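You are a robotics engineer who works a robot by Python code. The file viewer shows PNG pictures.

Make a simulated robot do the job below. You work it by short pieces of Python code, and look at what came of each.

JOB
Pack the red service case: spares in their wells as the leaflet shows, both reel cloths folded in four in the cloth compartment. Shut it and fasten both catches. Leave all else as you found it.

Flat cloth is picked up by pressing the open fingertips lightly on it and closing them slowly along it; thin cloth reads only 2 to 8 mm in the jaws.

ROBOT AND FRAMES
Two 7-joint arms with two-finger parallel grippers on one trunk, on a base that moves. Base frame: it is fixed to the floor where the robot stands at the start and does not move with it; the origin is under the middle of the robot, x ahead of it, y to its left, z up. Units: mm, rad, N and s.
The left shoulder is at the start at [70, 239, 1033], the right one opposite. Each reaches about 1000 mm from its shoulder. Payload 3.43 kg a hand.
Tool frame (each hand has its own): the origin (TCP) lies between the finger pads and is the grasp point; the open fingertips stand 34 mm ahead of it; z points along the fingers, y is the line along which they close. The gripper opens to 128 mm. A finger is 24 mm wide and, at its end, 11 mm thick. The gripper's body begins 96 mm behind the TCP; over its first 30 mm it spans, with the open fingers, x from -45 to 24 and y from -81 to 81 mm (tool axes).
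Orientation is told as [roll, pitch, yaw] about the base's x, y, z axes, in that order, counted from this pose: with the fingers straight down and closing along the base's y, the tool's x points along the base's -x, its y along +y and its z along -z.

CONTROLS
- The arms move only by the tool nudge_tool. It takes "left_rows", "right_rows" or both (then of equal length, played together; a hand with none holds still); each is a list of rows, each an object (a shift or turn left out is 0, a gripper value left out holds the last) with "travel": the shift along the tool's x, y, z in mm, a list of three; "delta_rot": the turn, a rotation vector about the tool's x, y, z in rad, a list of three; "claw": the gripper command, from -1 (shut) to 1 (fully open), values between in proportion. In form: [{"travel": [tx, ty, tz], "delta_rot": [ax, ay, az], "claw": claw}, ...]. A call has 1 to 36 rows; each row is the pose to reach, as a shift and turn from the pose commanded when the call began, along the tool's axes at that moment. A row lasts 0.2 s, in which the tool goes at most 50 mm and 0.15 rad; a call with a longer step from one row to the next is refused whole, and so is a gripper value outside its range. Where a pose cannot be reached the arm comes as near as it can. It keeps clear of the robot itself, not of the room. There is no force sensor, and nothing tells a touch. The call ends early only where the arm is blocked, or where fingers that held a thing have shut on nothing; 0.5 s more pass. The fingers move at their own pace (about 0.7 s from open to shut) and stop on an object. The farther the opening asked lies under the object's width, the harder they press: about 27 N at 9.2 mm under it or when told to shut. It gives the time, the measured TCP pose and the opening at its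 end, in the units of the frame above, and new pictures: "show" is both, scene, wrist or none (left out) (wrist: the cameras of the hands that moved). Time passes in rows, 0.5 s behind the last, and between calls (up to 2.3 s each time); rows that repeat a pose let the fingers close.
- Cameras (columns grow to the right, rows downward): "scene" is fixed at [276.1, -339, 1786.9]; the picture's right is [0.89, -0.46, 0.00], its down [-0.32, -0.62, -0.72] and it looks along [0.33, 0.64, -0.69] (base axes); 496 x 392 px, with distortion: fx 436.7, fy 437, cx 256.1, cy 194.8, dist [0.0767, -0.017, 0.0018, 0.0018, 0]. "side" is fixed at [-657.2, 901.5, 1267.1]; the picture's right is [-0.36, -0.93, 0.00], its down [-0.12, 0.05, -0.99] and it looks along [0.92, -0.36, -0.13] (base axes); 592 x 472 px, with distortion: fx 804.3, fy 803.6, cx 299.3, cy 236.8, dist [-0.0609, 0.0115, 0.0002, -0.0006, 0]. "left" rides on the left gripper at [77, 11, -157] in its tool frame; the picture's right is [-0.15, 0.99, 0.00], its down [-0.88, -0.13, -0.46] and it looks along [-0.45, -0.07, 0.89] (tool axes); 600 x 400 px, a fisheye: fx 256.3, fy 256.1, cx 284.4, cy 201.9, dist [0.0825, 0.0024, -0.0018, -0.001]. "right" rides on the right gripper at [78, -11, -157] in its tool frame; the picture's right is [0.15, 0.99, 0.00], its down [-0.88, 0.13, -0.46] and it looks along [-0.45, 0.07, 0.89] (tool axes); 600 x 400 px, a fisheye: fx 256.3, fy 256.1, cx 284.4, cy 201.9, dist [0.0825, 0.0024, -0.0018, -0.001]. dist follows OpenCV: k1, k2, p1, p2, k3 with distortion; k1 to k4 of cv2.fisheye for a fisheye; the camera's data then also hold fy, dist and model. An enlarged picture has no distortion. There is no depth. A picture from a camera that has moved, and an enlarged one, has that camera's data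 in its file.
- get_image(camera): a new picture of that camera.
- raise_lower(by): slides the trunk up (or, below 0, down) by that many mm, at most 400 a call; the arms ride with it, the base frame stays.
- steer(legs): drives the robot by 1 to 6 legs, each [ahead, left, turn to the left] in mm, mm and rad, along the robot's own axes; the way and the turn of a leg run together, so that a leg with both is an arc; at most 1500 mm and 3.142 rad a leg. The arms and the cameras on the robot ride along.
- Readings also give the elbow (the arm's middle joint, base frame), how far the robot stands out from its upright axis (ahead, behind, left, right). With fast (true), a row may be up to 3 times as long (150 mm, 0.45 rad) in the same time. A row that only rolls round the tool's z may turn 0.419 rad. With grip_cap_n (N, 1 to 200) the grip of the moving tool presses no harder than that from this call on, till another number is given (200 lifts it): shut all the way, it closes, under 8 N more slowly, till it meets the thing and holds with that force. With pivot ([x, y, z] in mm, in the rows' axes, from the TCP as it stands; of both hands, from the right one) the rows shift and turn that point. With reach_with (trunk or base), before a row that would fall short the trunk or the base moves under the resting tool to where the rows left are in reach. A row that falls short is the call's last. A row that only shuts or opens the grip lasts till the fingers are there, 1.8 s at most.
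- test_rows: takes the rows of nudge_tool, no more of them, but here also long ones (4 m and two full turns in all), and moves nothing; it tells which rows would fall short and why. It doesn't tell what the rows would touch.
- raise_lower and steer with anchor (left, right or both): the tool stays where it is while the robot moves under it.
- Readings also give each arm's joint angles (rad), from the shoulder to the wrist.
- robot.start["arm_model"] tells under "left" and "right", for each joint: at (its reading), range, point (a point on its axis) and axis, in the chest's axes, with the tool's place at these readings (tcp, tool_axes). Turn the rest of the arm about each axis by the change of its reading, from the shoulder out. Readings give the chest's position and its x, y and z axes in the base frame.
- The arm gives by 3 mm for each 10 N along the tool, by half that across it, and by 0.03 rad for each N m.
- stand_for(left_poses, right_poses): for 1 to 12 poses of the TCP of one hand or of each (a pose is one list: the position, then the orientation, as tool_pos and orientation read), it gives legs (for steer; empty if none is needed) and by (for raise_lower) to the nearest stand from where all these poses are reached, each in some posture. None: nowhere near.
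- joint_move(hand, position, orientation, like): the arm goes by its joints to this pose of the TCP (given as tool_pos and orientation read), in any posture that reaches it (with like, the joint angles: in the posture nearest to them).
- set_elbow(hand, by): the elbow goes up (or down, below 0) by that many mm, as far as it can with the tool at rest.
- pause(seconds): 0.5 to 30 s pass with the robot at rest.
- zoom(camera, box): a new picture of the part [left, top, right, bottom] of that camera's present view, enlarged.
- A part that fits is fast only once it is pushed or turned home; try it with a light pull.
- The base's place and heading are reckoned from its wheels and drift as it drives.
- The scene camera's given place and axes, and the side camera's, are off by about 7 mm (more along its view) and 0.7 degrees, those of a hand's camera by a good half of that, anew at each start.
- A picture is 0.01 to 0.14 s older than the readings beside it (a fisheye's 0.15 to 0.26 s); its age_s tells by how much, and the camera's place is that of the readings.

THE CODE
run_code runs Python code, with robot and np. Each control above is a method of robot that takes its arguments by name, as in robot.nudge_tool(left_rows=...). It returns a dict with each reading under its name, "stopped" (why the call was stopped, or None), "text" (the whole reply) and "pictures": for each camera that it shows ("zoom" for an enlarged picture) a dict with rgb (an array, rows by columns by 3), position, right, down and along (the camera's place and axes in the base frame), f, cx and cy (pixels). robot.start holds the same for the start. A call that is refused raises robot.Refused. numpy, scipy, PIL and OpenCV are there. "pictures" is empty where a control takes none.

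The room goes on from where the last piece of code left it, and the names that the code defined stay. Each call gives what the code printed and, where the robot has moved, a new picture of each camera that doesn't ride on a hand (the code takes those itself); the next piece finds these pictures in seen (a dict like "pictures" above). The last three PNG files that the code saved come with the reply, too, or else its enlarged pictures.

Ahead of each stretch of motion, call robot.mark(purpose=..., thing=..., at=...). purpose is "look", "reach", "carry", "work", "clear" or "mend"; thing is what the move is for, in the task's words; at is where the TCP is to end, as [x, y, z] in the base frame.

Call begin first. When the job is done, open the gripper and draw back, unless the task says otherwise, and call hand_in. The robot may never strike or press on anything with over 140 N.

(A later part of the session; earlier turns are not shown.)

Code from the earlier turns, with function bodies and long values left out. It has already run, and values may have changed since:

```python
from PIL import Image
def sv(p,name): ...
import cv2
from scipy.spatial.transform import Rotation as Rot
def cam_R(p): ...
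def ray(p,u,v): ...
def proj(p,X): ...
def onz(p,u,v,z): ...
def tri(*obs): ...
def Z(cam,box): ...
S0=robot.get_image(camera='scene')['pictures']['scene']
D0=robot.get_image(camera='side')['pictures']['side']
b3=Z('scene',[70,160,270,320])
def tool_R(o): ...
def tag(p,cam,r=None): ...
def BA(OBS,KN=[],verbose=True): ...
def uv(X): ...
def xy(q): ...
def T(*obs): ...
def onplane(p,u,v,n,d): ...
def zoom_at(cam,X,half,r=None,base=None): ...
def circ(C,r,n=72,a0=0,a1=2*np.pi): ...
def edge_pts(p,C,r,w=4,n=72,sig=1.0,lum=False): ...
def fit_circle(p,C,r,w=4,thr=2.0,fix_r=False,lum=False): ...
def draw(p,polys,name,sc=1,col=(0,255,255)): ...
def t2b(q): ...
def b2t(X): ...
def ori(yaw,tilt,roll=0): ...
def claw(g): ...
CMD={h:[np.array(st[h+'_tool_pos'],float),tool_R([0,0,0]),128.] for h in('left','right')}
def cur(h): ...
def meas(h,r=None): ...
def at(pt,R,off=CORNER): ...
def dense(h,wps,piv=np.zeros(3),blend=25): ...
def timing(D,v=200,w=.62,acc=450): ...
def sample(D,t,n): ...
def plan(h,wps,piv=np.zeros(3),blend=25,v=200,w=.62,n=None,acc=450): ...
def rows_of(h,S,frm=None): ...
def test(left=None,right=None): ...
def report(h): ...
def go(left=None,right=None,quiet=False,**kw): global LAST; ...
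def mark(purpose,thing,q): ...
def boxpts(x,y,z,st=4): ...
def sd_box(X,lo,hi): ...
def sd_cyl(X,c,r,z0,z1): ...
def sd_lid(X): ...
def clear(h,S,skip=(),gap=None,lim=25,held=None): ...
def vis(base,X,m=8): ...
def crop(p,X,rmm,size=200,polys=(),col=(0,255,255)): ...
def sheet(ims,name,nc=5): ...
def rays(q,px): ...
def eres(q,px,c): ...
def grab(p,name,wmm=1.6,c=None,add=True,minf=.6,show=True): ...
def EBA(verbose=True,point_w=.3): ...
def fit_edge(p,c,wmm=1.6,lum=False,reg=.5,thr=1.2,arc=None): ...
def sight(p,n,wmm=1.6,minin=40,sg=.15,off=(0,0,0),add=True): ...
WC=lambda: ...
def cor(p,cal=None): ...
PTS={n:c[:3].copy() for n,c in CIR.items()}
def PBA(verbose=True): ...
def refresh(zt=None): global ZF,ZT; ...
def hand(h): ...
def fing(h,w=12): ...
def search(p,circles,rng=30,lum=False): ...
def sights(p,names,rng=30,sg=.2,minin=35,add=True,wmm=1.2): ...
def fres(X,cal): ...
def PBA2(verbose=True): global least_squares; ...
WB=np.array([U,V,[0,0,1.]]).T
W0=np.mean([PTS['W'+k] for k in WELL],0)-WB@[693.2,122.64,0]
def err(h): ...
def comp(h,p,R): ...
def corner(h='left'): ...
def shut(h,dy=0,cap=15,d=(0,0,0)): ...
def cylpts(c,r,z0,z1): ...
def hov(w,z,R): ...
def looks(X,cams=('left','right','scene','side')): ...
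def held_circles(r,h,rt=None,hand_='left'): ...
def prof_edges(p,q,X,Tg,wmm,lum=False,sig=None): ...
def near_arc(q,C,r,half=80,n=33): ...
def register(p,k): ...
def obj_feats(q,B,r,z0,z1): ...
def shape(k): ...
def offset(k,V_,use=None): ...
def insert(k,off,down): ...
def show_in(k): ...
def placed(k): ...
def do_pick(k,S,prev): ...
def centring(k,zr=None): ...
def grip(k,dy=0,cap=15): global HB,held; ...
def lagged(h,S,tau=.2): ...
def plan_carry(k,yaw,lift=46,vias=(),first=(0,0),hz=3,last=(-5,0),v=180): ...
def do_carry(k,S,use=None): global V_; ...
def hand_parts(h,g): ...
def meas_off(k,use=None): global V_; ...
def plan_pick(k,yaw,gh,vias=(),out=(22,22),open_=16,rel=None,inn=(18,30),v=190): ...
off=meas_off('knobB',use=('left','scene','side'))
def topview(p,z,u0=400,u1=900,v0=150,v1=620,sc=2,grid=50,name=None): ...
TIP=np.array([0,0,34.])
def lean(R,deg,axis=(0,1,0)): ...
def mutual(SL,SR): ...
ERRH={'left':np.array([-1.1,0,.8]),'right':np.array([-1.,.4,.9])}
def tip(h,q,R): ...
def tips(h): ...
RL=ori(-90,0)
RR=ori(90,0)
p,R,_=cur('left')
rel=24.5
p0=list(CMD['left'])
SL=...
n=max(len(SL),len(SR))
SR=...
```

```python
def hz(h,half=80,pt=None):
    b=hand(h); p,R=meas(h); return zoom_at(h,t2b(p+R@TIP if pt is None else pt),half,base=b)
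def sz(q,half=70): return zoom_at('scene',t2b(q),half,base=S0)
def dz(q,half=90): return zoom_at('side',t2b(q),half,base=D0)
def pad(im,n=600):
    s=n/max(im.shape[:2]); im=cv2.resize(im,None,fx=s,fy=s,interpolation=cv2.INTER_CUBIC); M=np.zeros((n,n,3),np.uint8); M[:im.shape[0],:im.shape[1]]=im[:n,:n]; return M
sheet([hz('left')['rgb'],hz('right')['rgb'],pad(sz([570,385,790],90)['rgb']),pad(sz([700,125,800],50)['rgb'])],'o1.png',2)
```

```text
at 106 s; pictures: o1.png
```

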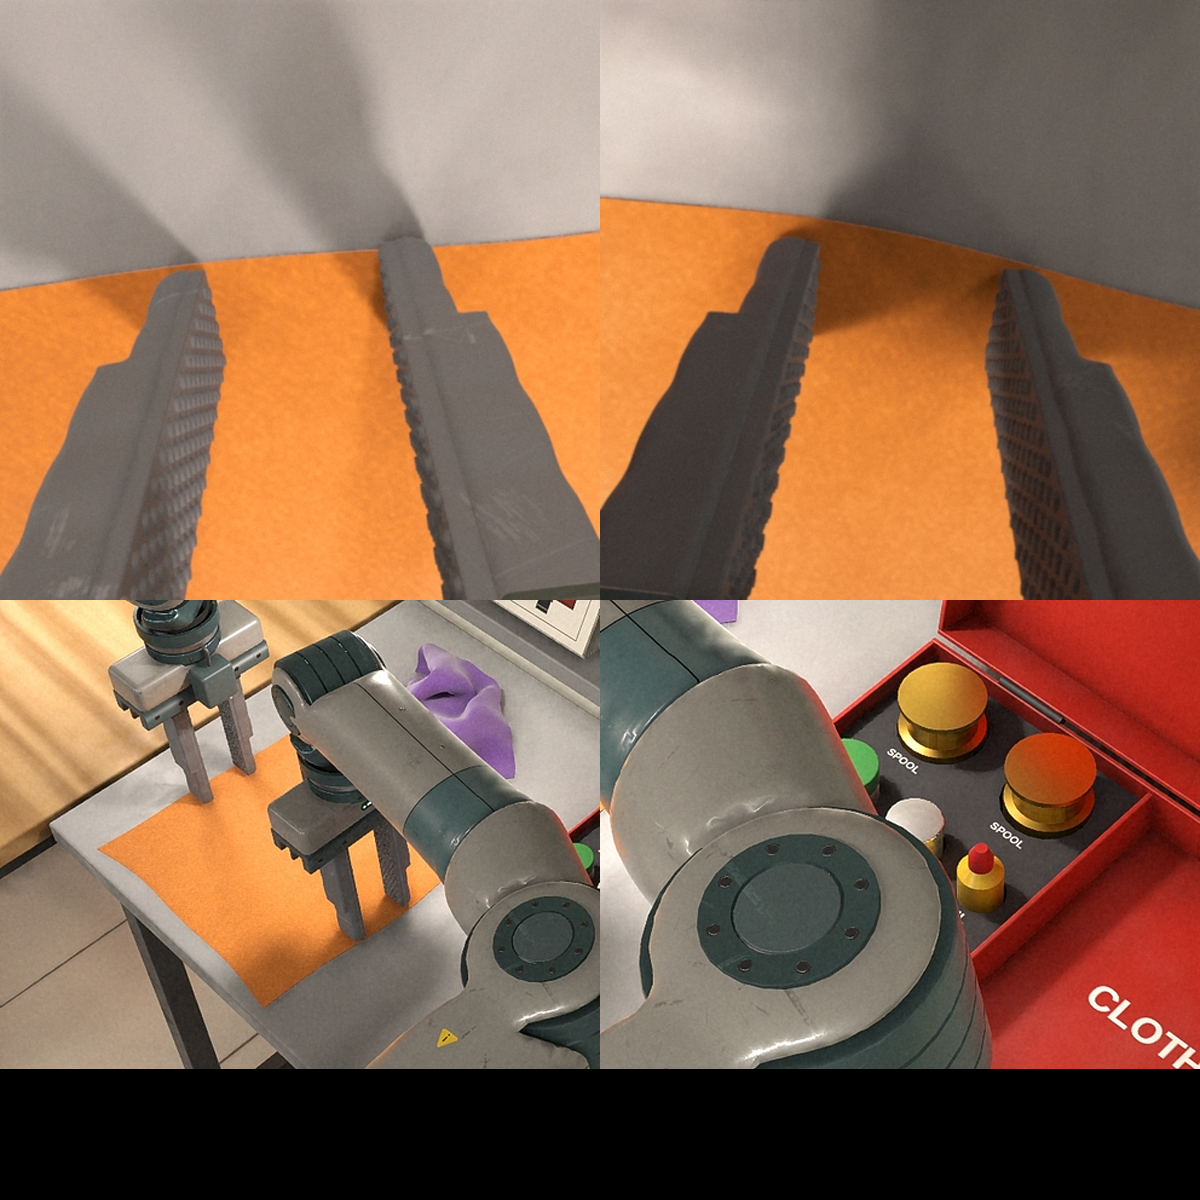

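```python
def pinch_rows(h,rise=0,step=4.5,end=13):
    p,R,g=cur(h); gs=list(np.arange(g-step,end-.1,-step)); q=p+[0,0,rise]
    return [(q,R,float(x)) for x in gs]+[(q,R,0.)]
mark('work','orange reel cloth',cur('left')[0])
r=go(pinch_rows('left',1.3),pinch_rows('right',1.3),grip_cap_n=200)
for h in('left','right'): print(h,*tips(h))
```

```text
left tcp [569.9 498.2 815.4] err [-0.7  1.2  3.3] rot err mrad [-2.  -0.   0.1] gap 2.2 elbow [ 337.4  729.9 1144. ] q [1.998, 0.834, -2.131, 1.831, 1.791, -1.276, -0.681]
right tcp [564.2 272.1 815.5] err [-0.8  2.5  3.5] rot err mrad [-2.  -4.   1.5] gap 2.2 elbow [ 471.4  -54.2 1083. ] q [1.698, 0.087, -1.689, 1.508, 1.698, -1.47, -0.171]
left [569.9 498.1 781.4] [570.6 497.  778.1]
right [564.4 272.  781.5] [565.  269.6 778. ]
at 113 s; pictures: scene, side
```

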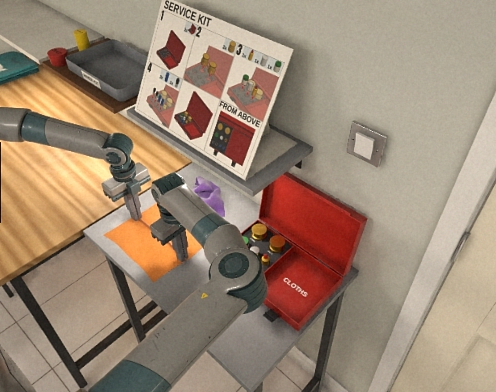

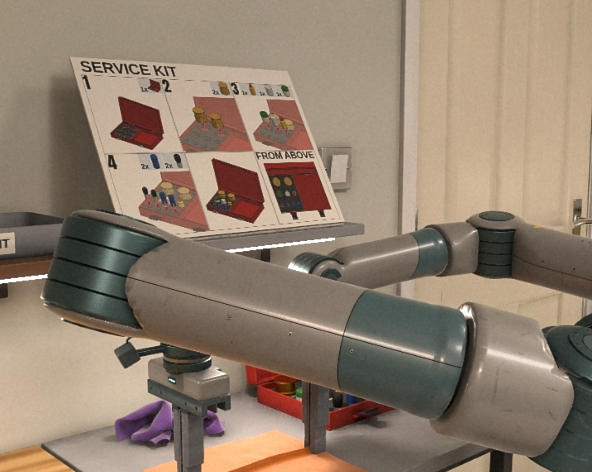

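```python
sheet([hz('left')['rgb'],hz('right')['rgb'],pad(sz([570,385,790],70)['rgb']),pad(dz([570,385,800],100)['rgb'])],'o1.png',2)
```

```text
at 113 s; pictures: o1.png
```

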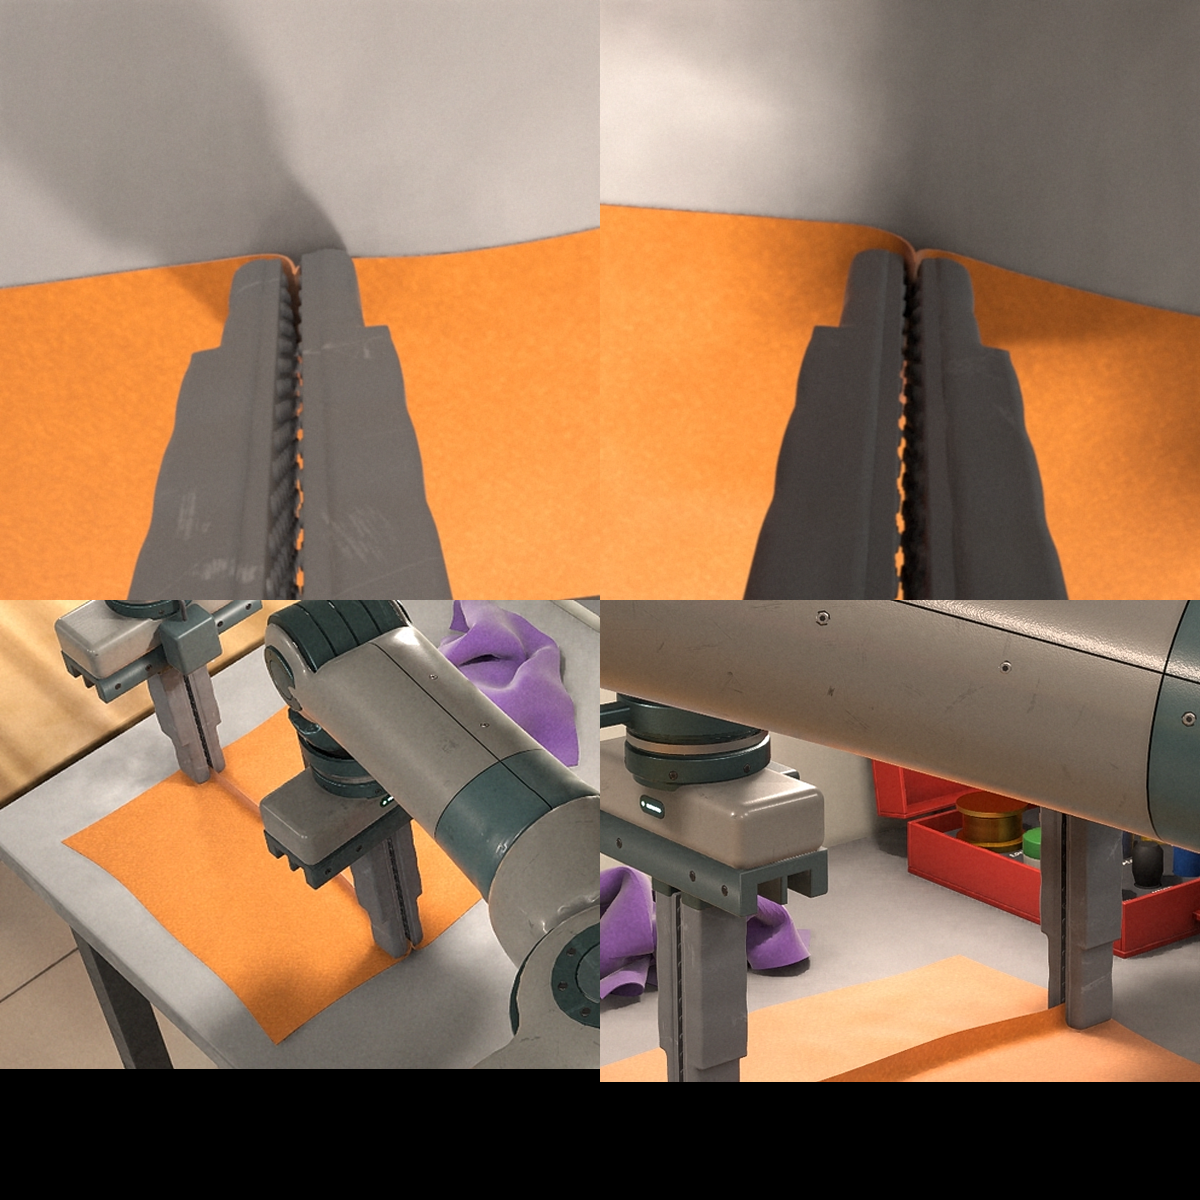

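```python
topview(sz([570,385,790],80),779.6,name='o2.png',u1=750)
def both(wps,vl,vr,du=(0,0),RLb=None,RRb=None,**kw):
    RLb=RL if RLb is None else RLb; RRb=RR if RRb is None else RRb
    W={h:[(tip(h,[u+d,v,z],lean(R0,t)),lean(R0,t),g) for u,z,t,g in wps] for h,v,R0,d in(('left',vl,RLb,du[0]),('right',vr,RRb,du[1]))}
    SL=plan('left',W['left'],piv=TIP,**kw); SR=plan('right',W['right'],piv=TIP,n=len(SL),**kw)
    clear('left',SL,skip=['table'],lim=35); clear('right',SR,skip=['table'],lim=35); test(SL,SR); return SL,SR
SL,SR=both([(568,830,8,0),(585,880,24,0),(610,912,35,0)],497.5,269.5,v=110,w=.45,blend=25)
mark('work','orange reel cloth',SL[-1][0]); r=go(SL,SR)
```

```text
9 rows; near: []
9 rows; near: []
every row is in reach
left tcp [590.4 497.4 939.7] err [-1.2 -0.1  0.6] rot err mrad [-2.   1.9 -1.9] gap 2.2 elbow [ 263.7  774.9 1175. ] q [2.22, 0.997, -2.086, 2.176, 1.295, -1.168, -0.335]
right tcp [591.2 269.9 941.2] err [-0.3  0.8  2.2] rot err mrad [ 3.  -2.1  3.5] gap 2.2 elbow [ 443.8  -67.  1190. ] q [1.957, 0.117, -1.724, 1.829, 1.299, -1.449, 0.171]
at 117 s; pictures: scene, side, o2.png
```

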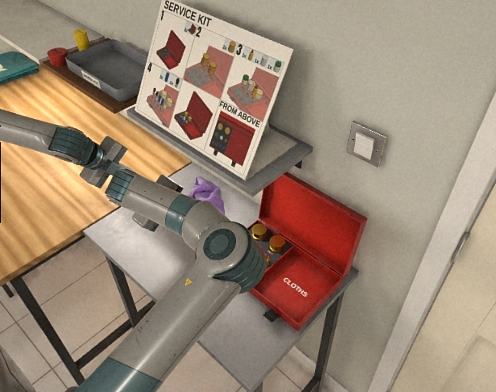

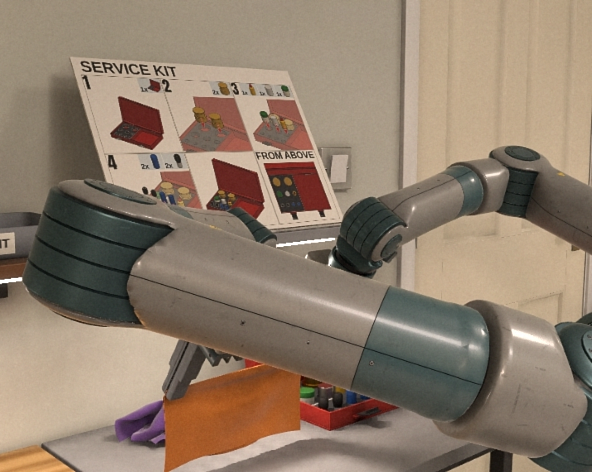

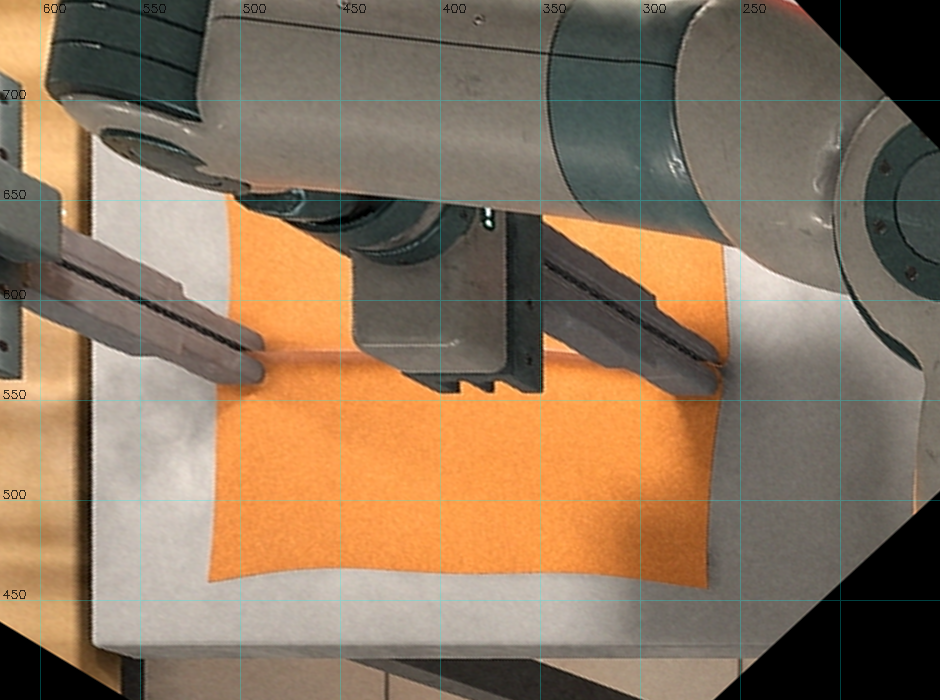

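```python
sheet([hz('left',130)['rgb'],hz('right',130)['rgb'],pad(sz([590,385,850],80)['rgb']),pad(dz([600,385,850],110)['rgb'])],'o1.png',2)
```

```text
at 117 s; pictures: o1.png
```

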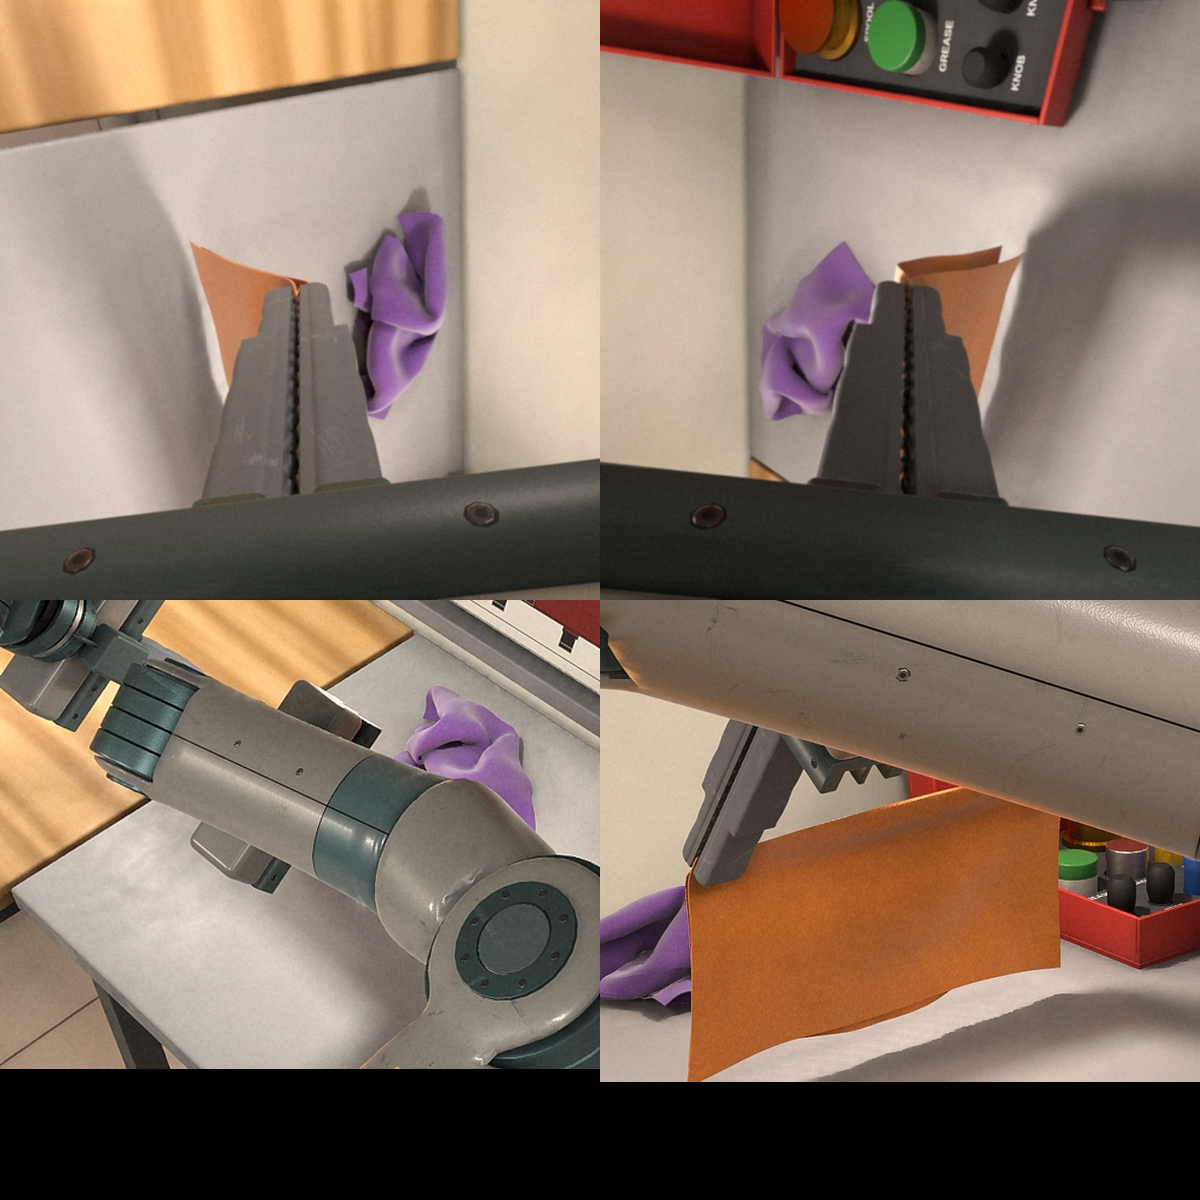

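```python
SL,SR=both([(590,886,35,0),(545,862,35,0),(500,818,35,0),(472,793,35,0)],497.5,269.0,v=90,w=.45,blend=20)
mark('work','orange reel cloth',SL[-1][0]); r=go(SL,SR)
```

```text
12 rows; near: []
12 rows; near: []
left hand would fall short: row 9, 10, 11, 12 (row 9: joint 4 at its end (1 is at the shoulder); short by 7.0 mm and 0.0 rad; the last pose is in reach with the trunk moved by 150.0 mm; with reach_with the robot looks for a place from which the rows are in reach)
left tcp [488.8 497.5 852.6] err [35.2 -0.  32.5] rot err mrad [-3.   1.9 -1.9] gap 2.2 elbow [ 238.4  806.3 1124. ] q [2.11, 1.127, -2.157, 2.519, 0.997, -1.237, -0.066]
right tcp [483.9 269.3 850. ] err [30.4  0.7 30. ] rot err mrad [ 0.   3.9 -3.5] gap 2.2 elbow [ 457.3  -32.5 1153. ] q [1.873, 0.035, -1.801, 2.129, 1.18, -1.536, 0.565]
at 119 s; pictures: scene, side
```

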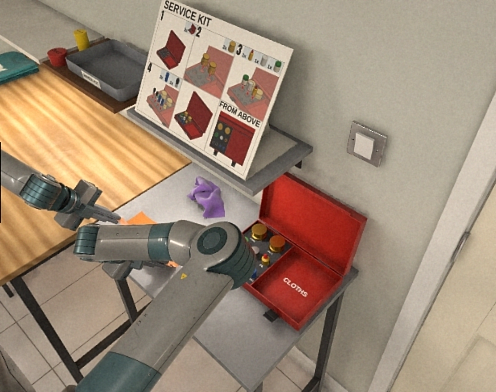

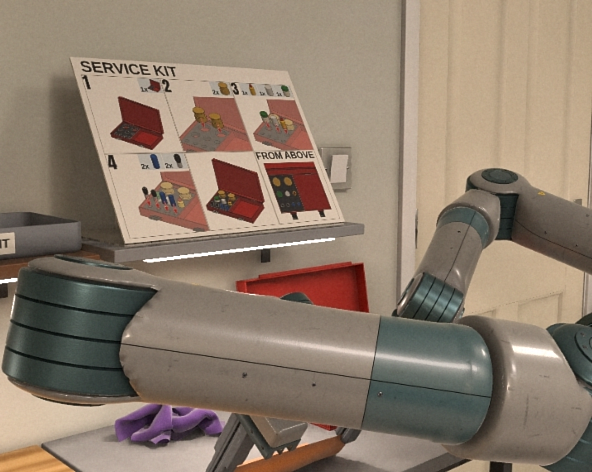

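```python
sheet([hz('left',130)['rgb'],hz('right',130)['rgb'],pad(sz([540,385,790],70)['rgb']),pad(dz([560,385,790],110)['rgb'])],'o1.png',2)
```

```text
at 119 s; pictures: o1.png
```

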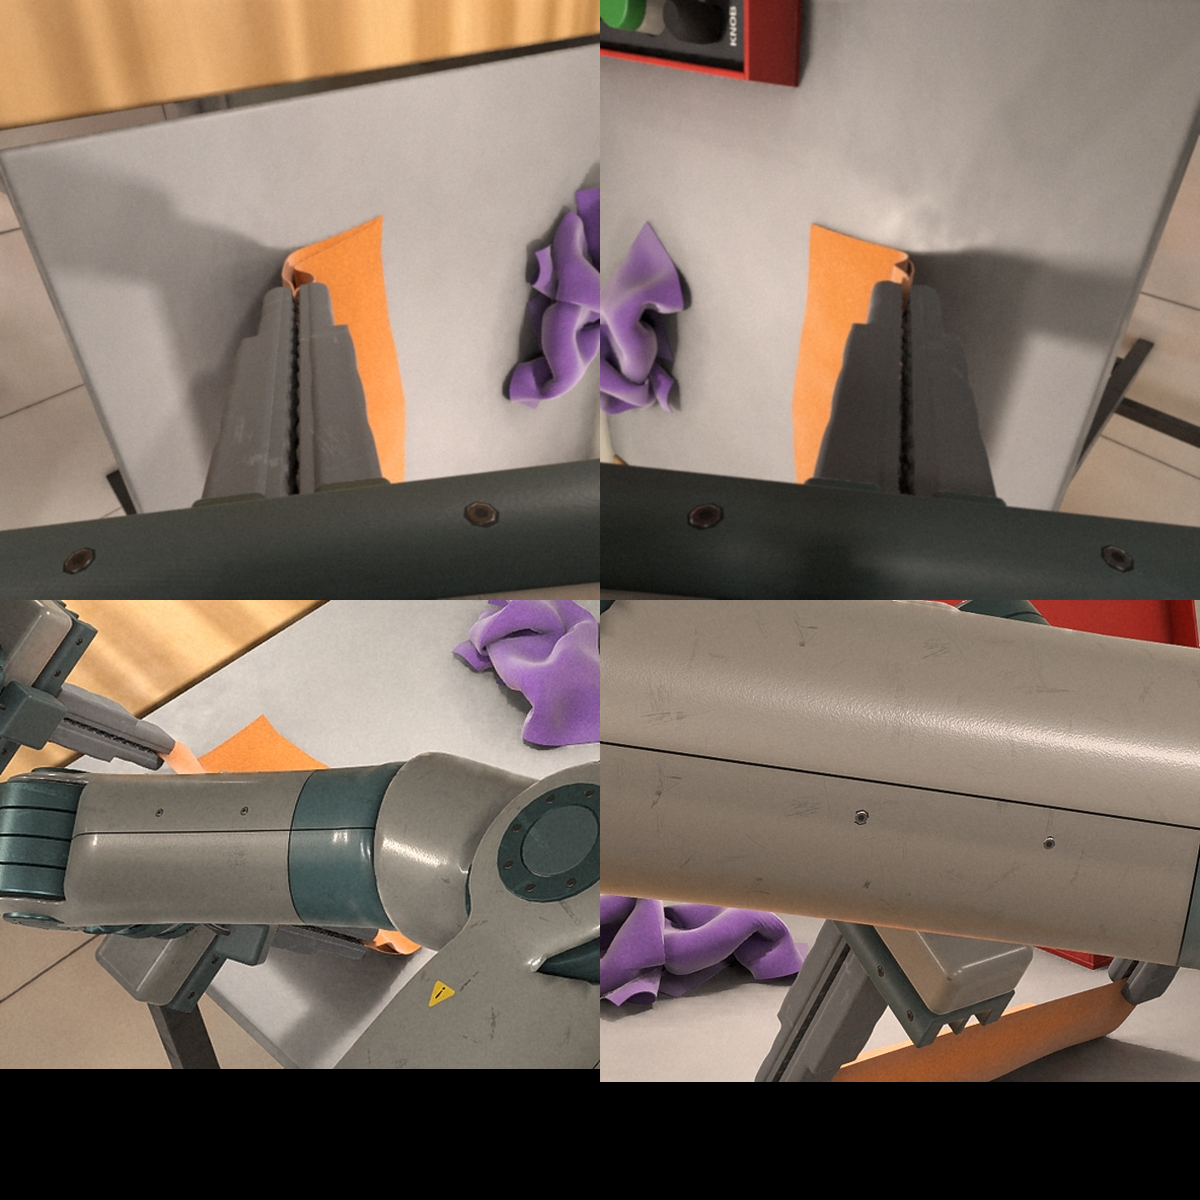

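```python
print(r['text']); print(r['stopped'])
print(SL[8][0],SR[8][0],meas('left')[0],meas('right')[0])
```

```text
time_s: 119.2
left_tool_pos: [275.8, 643.9, 852.6]
left_orientation: [0.609, -0.003, -1.199]
left_finger_gap: 2.2
left_joint angles: [2.11, 1.127, -2.157, 2.519, 0.997, -1.237, -0.066]
left_elbow: [-70.0, 840.0, 1124.0]
left hand out of reach, approached as far as the arm can: row 9 (row 9: joint 4 at its end (1 is at the shoulder); short by 7.0 mm and 0.0 rad)
right_tool_pos: [354.5, 429.7, 850.0]
right_orientation: [-0.607, 0.0, 1.941]
right_finger_gap: 2.2
right_joint angles: [1.873, 0.035, -1.801, 2.129, 1.18, -1.536, 0.565]
right_elbow: [440.0, 139.0, 1153.0]
left joints allow a turn about the tool's z of: [2.967, -3.142]
right joints allow a turn about the tool's z of: [2.618, -3.665]
trunk travel left (down, up): [-513.0, 427.0]
robot x, y, heading: [-89.1, 176.7, 0.366]
stands out: [570.0, 300.0, 690.0, 300.0]
chest position: [-87.6, 176.6, 1032.6]
chest axes: [[0.9333, 0.3592, -0.0035], [-0.3592, 0.9333, -0.0017], [0.0027, 0.0029, 1.0]]
None
[484.2 497.5 847.8] [484.1 268.6 847.7] [488.8 497.5 852.6] [483.9 269.3 850. ]
at 119 s; pictures: none, as the robot has not moved
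```

```python
CMD['right']=[t2b(SR[8][0]),WB@SR[8][1],0.]
CMD['left']=[t2b(meas('left')[0]-ERRH['left']),WB@SL[8][1],0.]
def test(left=None,right=None):
    SS={h:list(S) for h,S in(('left',left),('right',right)) if S}; n=max(len(S) for S in SS.values())
    for S in SS.values(): S+= [S[-1]]*(n-len(S))
    kw={h+'_rows':rows_of(h,S if n<=36 else S[1::2]+[S[-1]]) for h,S in SS.items()}
    r=robot.test_rows(**kw); print(r['text'])
    if 'every row is in reach' not in r['text']: raise RuntimeError('out of reach, not moving')
    return r
_go=go
def go(left=None,right=None,quiet=False,**kw):
    r=_go(left,right,quiet,**kw)
    if 'out of reach' in r['text']: print('!!',r['text'])
    return r
SL,SR=both([(490,806,26,0),(474,791,18,0)],497.5,269.0,v=70,w=.4,blend=10)
mark('work','orange reel cloth',SL[-1][0]); r=go(SL,SR)
for h in('left','right'): print(h,*tips(h))
```

```text
5 rows; near: []
5 rows; near: []
every row is in reach
left tcp [463.3 497.5 823.5] err [-1.3 -0.   1. ] rot err mrad [-2.   0.2 -1.9] gap 2.2 elbow [ 253.5  798.2 1125. ] q [2.068, 1.091, -2.119, 2.41, 1.332, -1.255, -0.232]
right tcp [464.1 269.6 824.5] err [-0.4  1.   2.1] rot err mrad [-0.  -1.8 -1.5] gap 2.2 elbow [ 464.2  -53.5 1123. ] q [1.796, 0.084, -1.74, 2.032, 1.405, -1.452, 0.391]
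left [473.8 497.4 791.2] [475.1 497.5 790.2]
right [474.7 269.6 792.2] [475.  268.6 790.1]
at 121 s; pictures: scene, side
```

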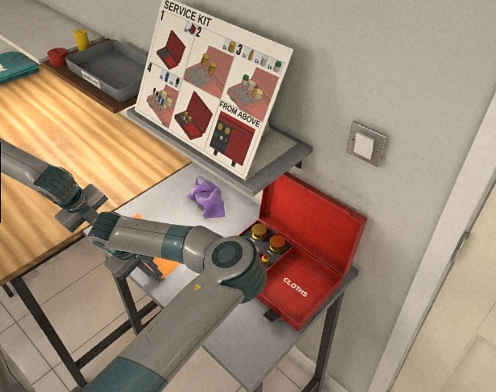

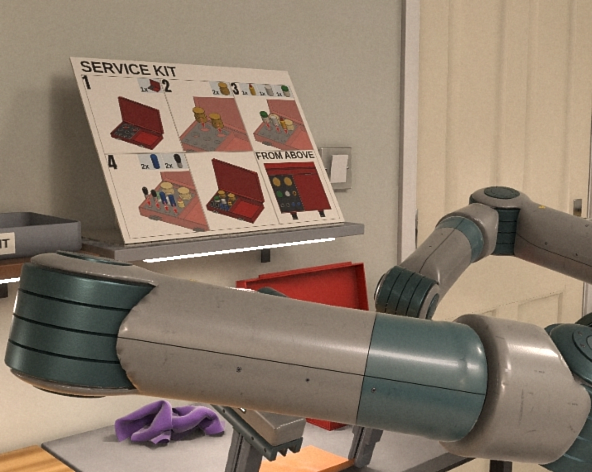

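```python
def opened(h,g):
    p,R,_=cur(h); return [(p,R,g)]
mark('clear','orange reel cloth',cur('right')[0]); go(opened('left',26),opened('right',26),quiet=True)
pl,Rl,_=cur('left'); pr,Rr,_=cur('right')
R0_=ori(0,0); RLw=ori(-75,22)
SL=plan('left',[(pl+[-4,2,32],Rl,30),(tip('left',[540,585,880],RLw),RLw,44)],piv=TIP,blend=15,v=[70,150],acc=330)
SR=plan('right',[(pr+[-4,-2,32],Rr,30),(tip('right',[523,384,830],R0_),R0_,44)],piv=TIP,blend=15,v=[70,150],acc=330)
clear('left',SL,skip=['table']); clear('right',SR,skip=['table']); mutual(SL,SR); test(SL,SR)
mark('reach','orange reel cloth',SR[-1][0]); r=go(SL,SR)
```

```text
9 rows; near: [(15.8, 'body', 'shelf2', 8)]
17 rows; near: []
hands apart (104.0, 'body', 'body', 16)
every row is in reach
left tcp [536.7 597.6 911.2] err [-1.1  0.3  0.5] rot err mrad [ 0.4 -1.8 -4.9] gap 44.3 elbow [ 204.5  823.9 1113. ] q [2.133, 1.223, -2.021, 1.792, 2.035, -1.339, -0.805]
right tcp [523.8 384.4 865.3] err [-0.2  0.8  2.2] rot err mrad [ 2.  -2.   1.3] gap 45.0 elbow [ 455.9   48.6 1113. ] q [1.77, -0.155, -1.637, 1.339, 1.78, -1.518, 1.475]
at 125 s; pictures: scene, side
```

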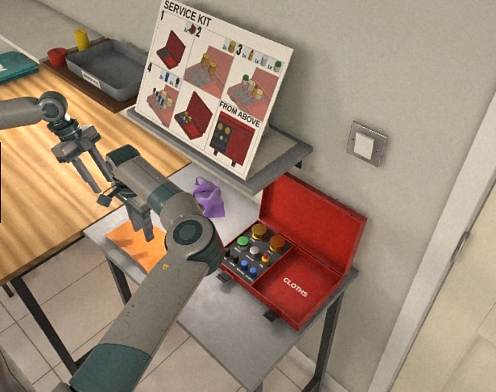

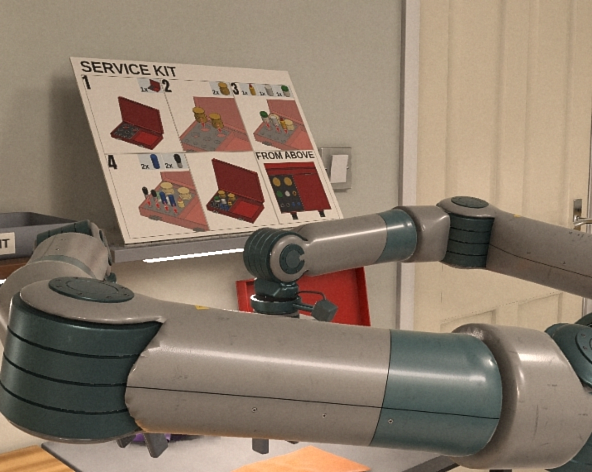

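```python
zl=hz('left',130,[520,400,782]); zr=hz('right',170,[520,385,782])
A=topview(zl,783,420,640,230,540,2); B=topview(zr,783,420,640,230,540,2)
sheet([A,B],'o1.png',2); sheet([zl['rgb'],zr['rgb']],'o2.png',2)
```

```text
at 125 s; pictures: o1.png, o2.png
```

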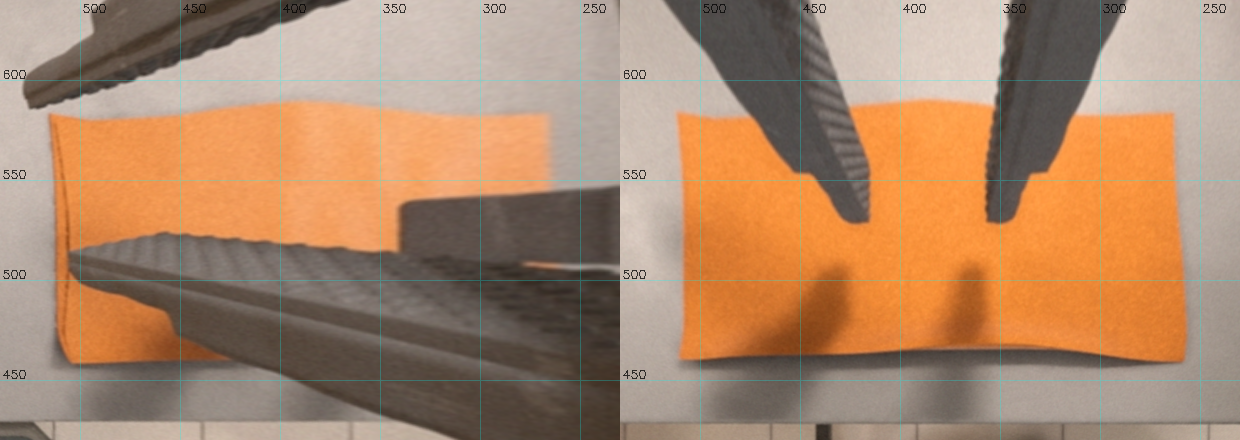

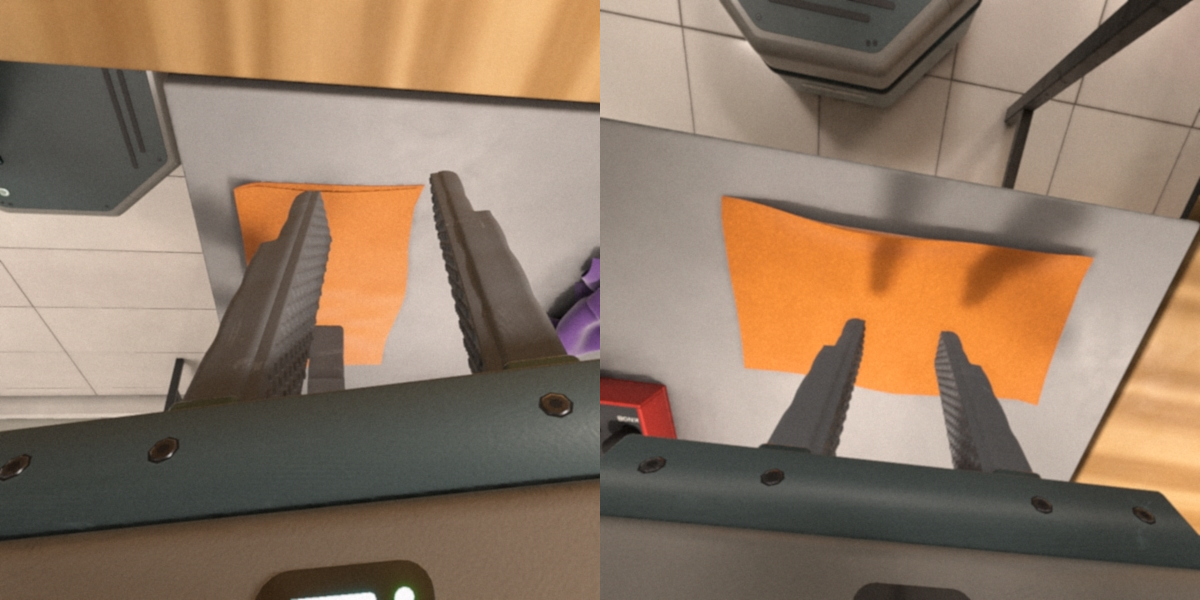

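```python
ERRH['right']=np.array([-.3,.8,2.2])
S=plan('right',[(tip('right',[521,385.5,780.3],R0_),R0_,44)],v=55); test(right=S)
mark('reach','orange reel cloth',S[-1][0]); r=go(right=S); print(tips('right'))
mark('work','orange reel cloth',S[-1][0]); r=go(right=pinch_rows('right',step=6)); print(tips('right'))
```

```text
every row is in reach
right tcp [520.9 385.8 815.7] err [-0.4  1.1  3.6] rot err mrad [ 0.  -2.   3.3] gap 43.9 elbow [ 459.2   51.6 1088. ] q [1.714, -0.161, -1.698, 1.358, 1.737, -1.452, 1.492]
(array([520.9, 385.8, 781.7]), array([521.3, 384.7, 778.1]))
right tcp [521.1 385.9 815.7] err [-0.2  1.2  3.6] rot err mrad [0.  0.  1.3] gap 9.4 elbow [ 459.2   51.6 1087. ] q [1.712, -0.162, -1.696, 1.354, 1.737, -1.456, 1.491]
(array([521.1, 385.9, 781.7]), array([521.3, 384.7, 778.1]))
at 130 s; pictures: scene, side
```

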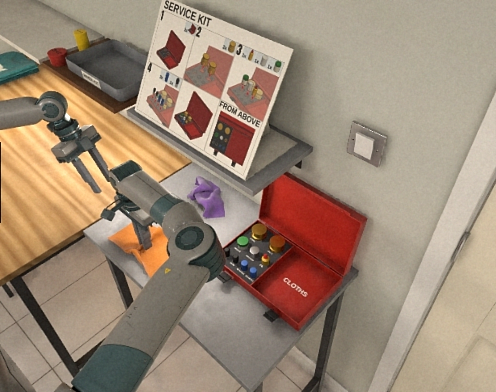

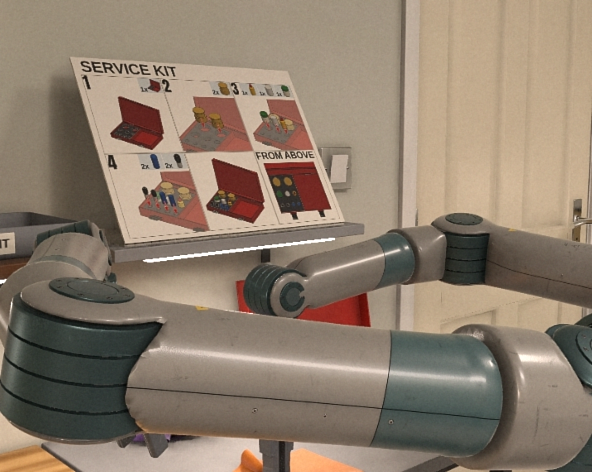

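```python
zl=hz('left',130,[520,400,782]); zr=hz('right',190,[520,385,782])
A=topview(zl,783,420,640,230,540,2); B=topview(zr,783,420,640,230,540,2)
sheet([A,B],'o1.png',2); sheet([hz('left',70,[520,440,782])['rgb'],hz('right',90)['rgb']],'o2.png',2)
```

```text
at 130 s; pictures: o1.png, o2.png
```

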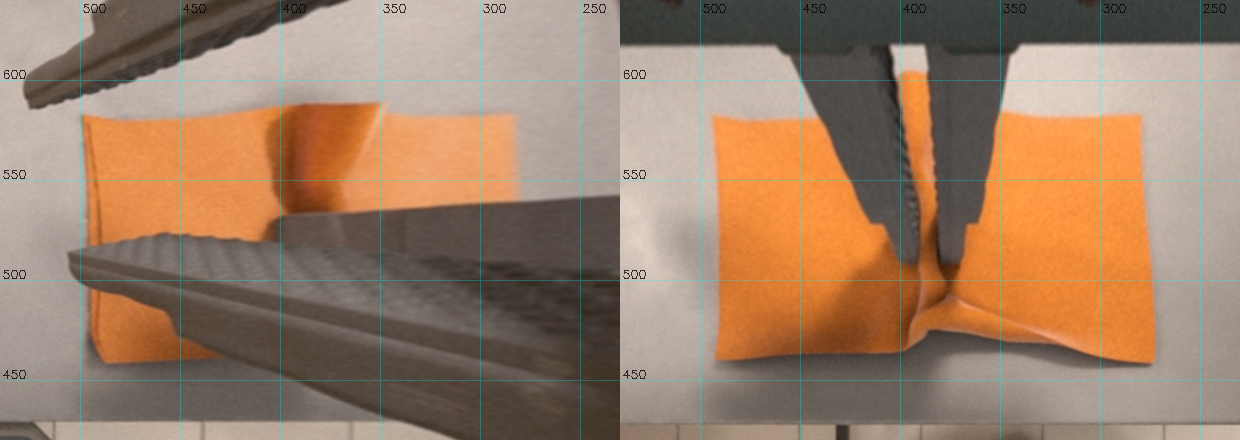

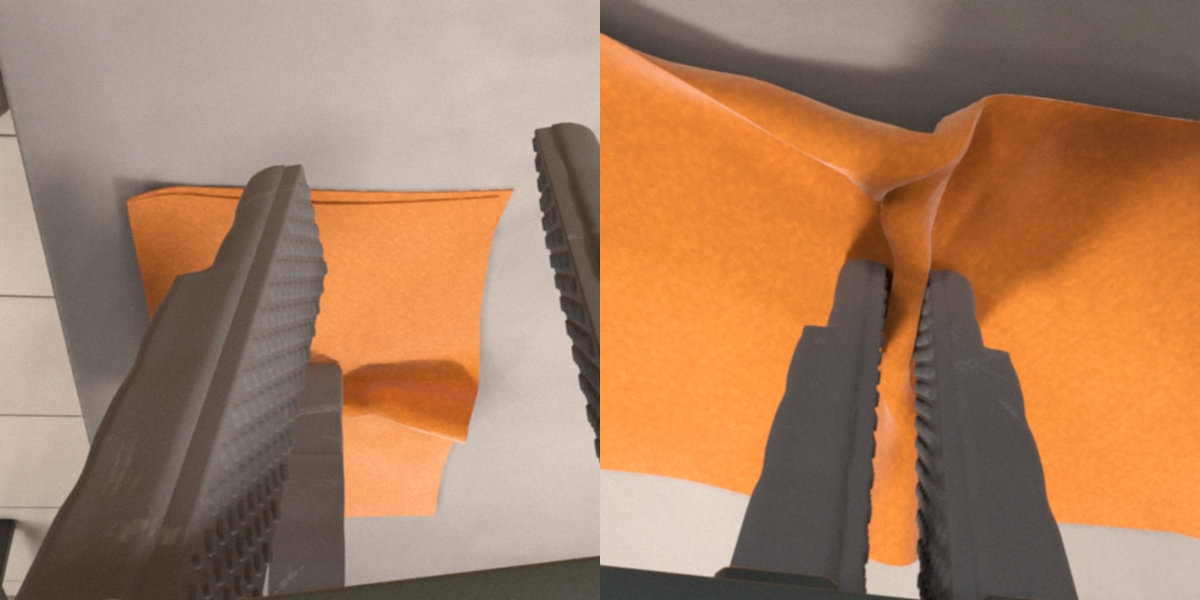

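```python
S=plan('right',[(tip('right',[521,385.5,925],R0_),R0_,0)],v=110); clear('right',S,skip=['table'],lim=40); test(right=S)
mark('work','orange reel cloth',S[-1][0]); r=go(right=S)
```

```text
8 rows; near: []
every row is in reach
right tcp [521.1 385.6 958.7] err [-0.2  0.9  1.9] rot err mrad [-2.   2.   3.3] gap 9.4 elbow [ 440.    54.8 1166. ] q [1.894, -0.168, -1.548, 1.258, 1.881, -1.634, 1.431]
at 132 s; pictures: scene, side
```

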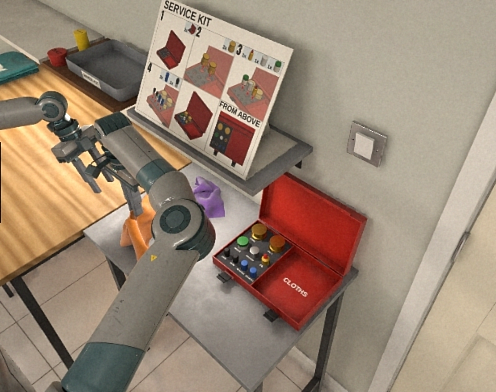

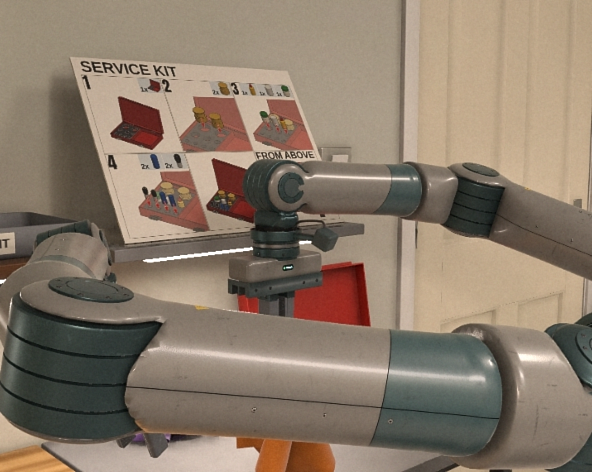

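```python
sheet([hz('left',110,[520,385,860])['rgb'],hz('right',110)['rgb'],pad(sz([520,385,860],70)['rgb']),pad(dz([520,385,850],100)['rgb'])],'o1.png',2)
```

```text
at 132 s; pictures: o1.png
```

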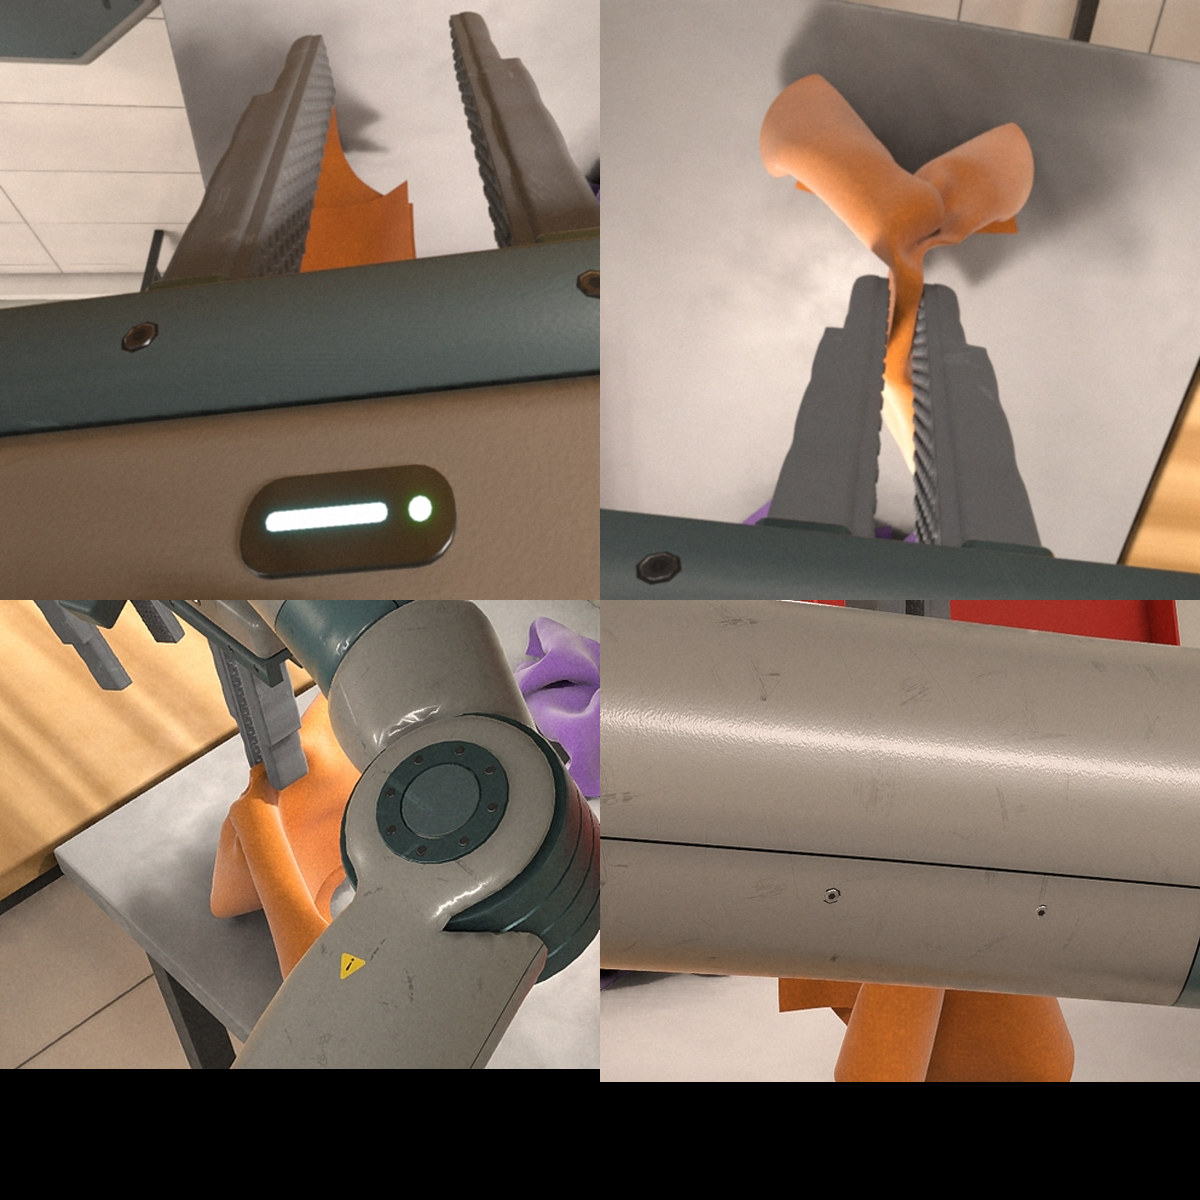

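```python
S=plan('right',[(tip('right',[518,345,885],R0_),R0_,0),(tip('right',[510,270,845],R0_),R0_,0),(tip('right',[506,190,812],R0_),R0_,0),(tip('right',[505,140,808],R0_),R0_,0)],v=110,blend=30)
clear('right',S,skip=['table'],lim=40); test(right=S)
mark('carry','orange reel cloth',S[-1][0]); r=go(right=S)
```

```text
14 rows; near: []
every row is in reach
right tcp [505.1 140.4 841.8] err [-0.2  1.2  2. ] rot err mrad [0.  0.  3.3] gap 9.4 elbow [ 441.7 -192.9 1107. ] q [1.765, 0.417, -1.684, 1.93, 1.723, -1.477, 1.487]
at 135 s; pictures: scene, side
```

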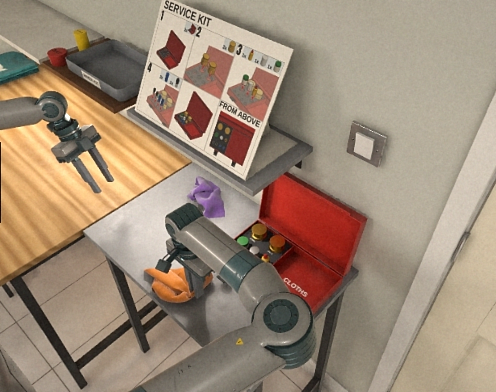

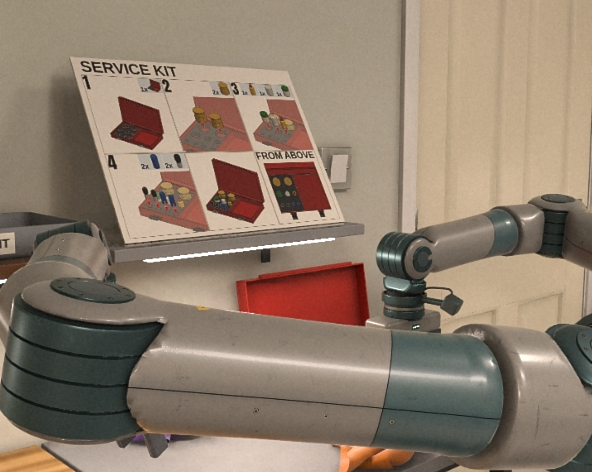

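```python
zr=hz('right',150,[505,190,785]); s_=sz([505,190,790],55)
sheet([hz('left',60,[505,200,790])['rgb'],zr['rgb'],pad(s_['rgb']),pad(dz([505,190,800],80)['rgb'])],'o1.png',2)
topview(zr,786,410,620,90,320,2.5,name='o2.png');
```

```text
at 135 s; pictures: o1.png, o2.png
```

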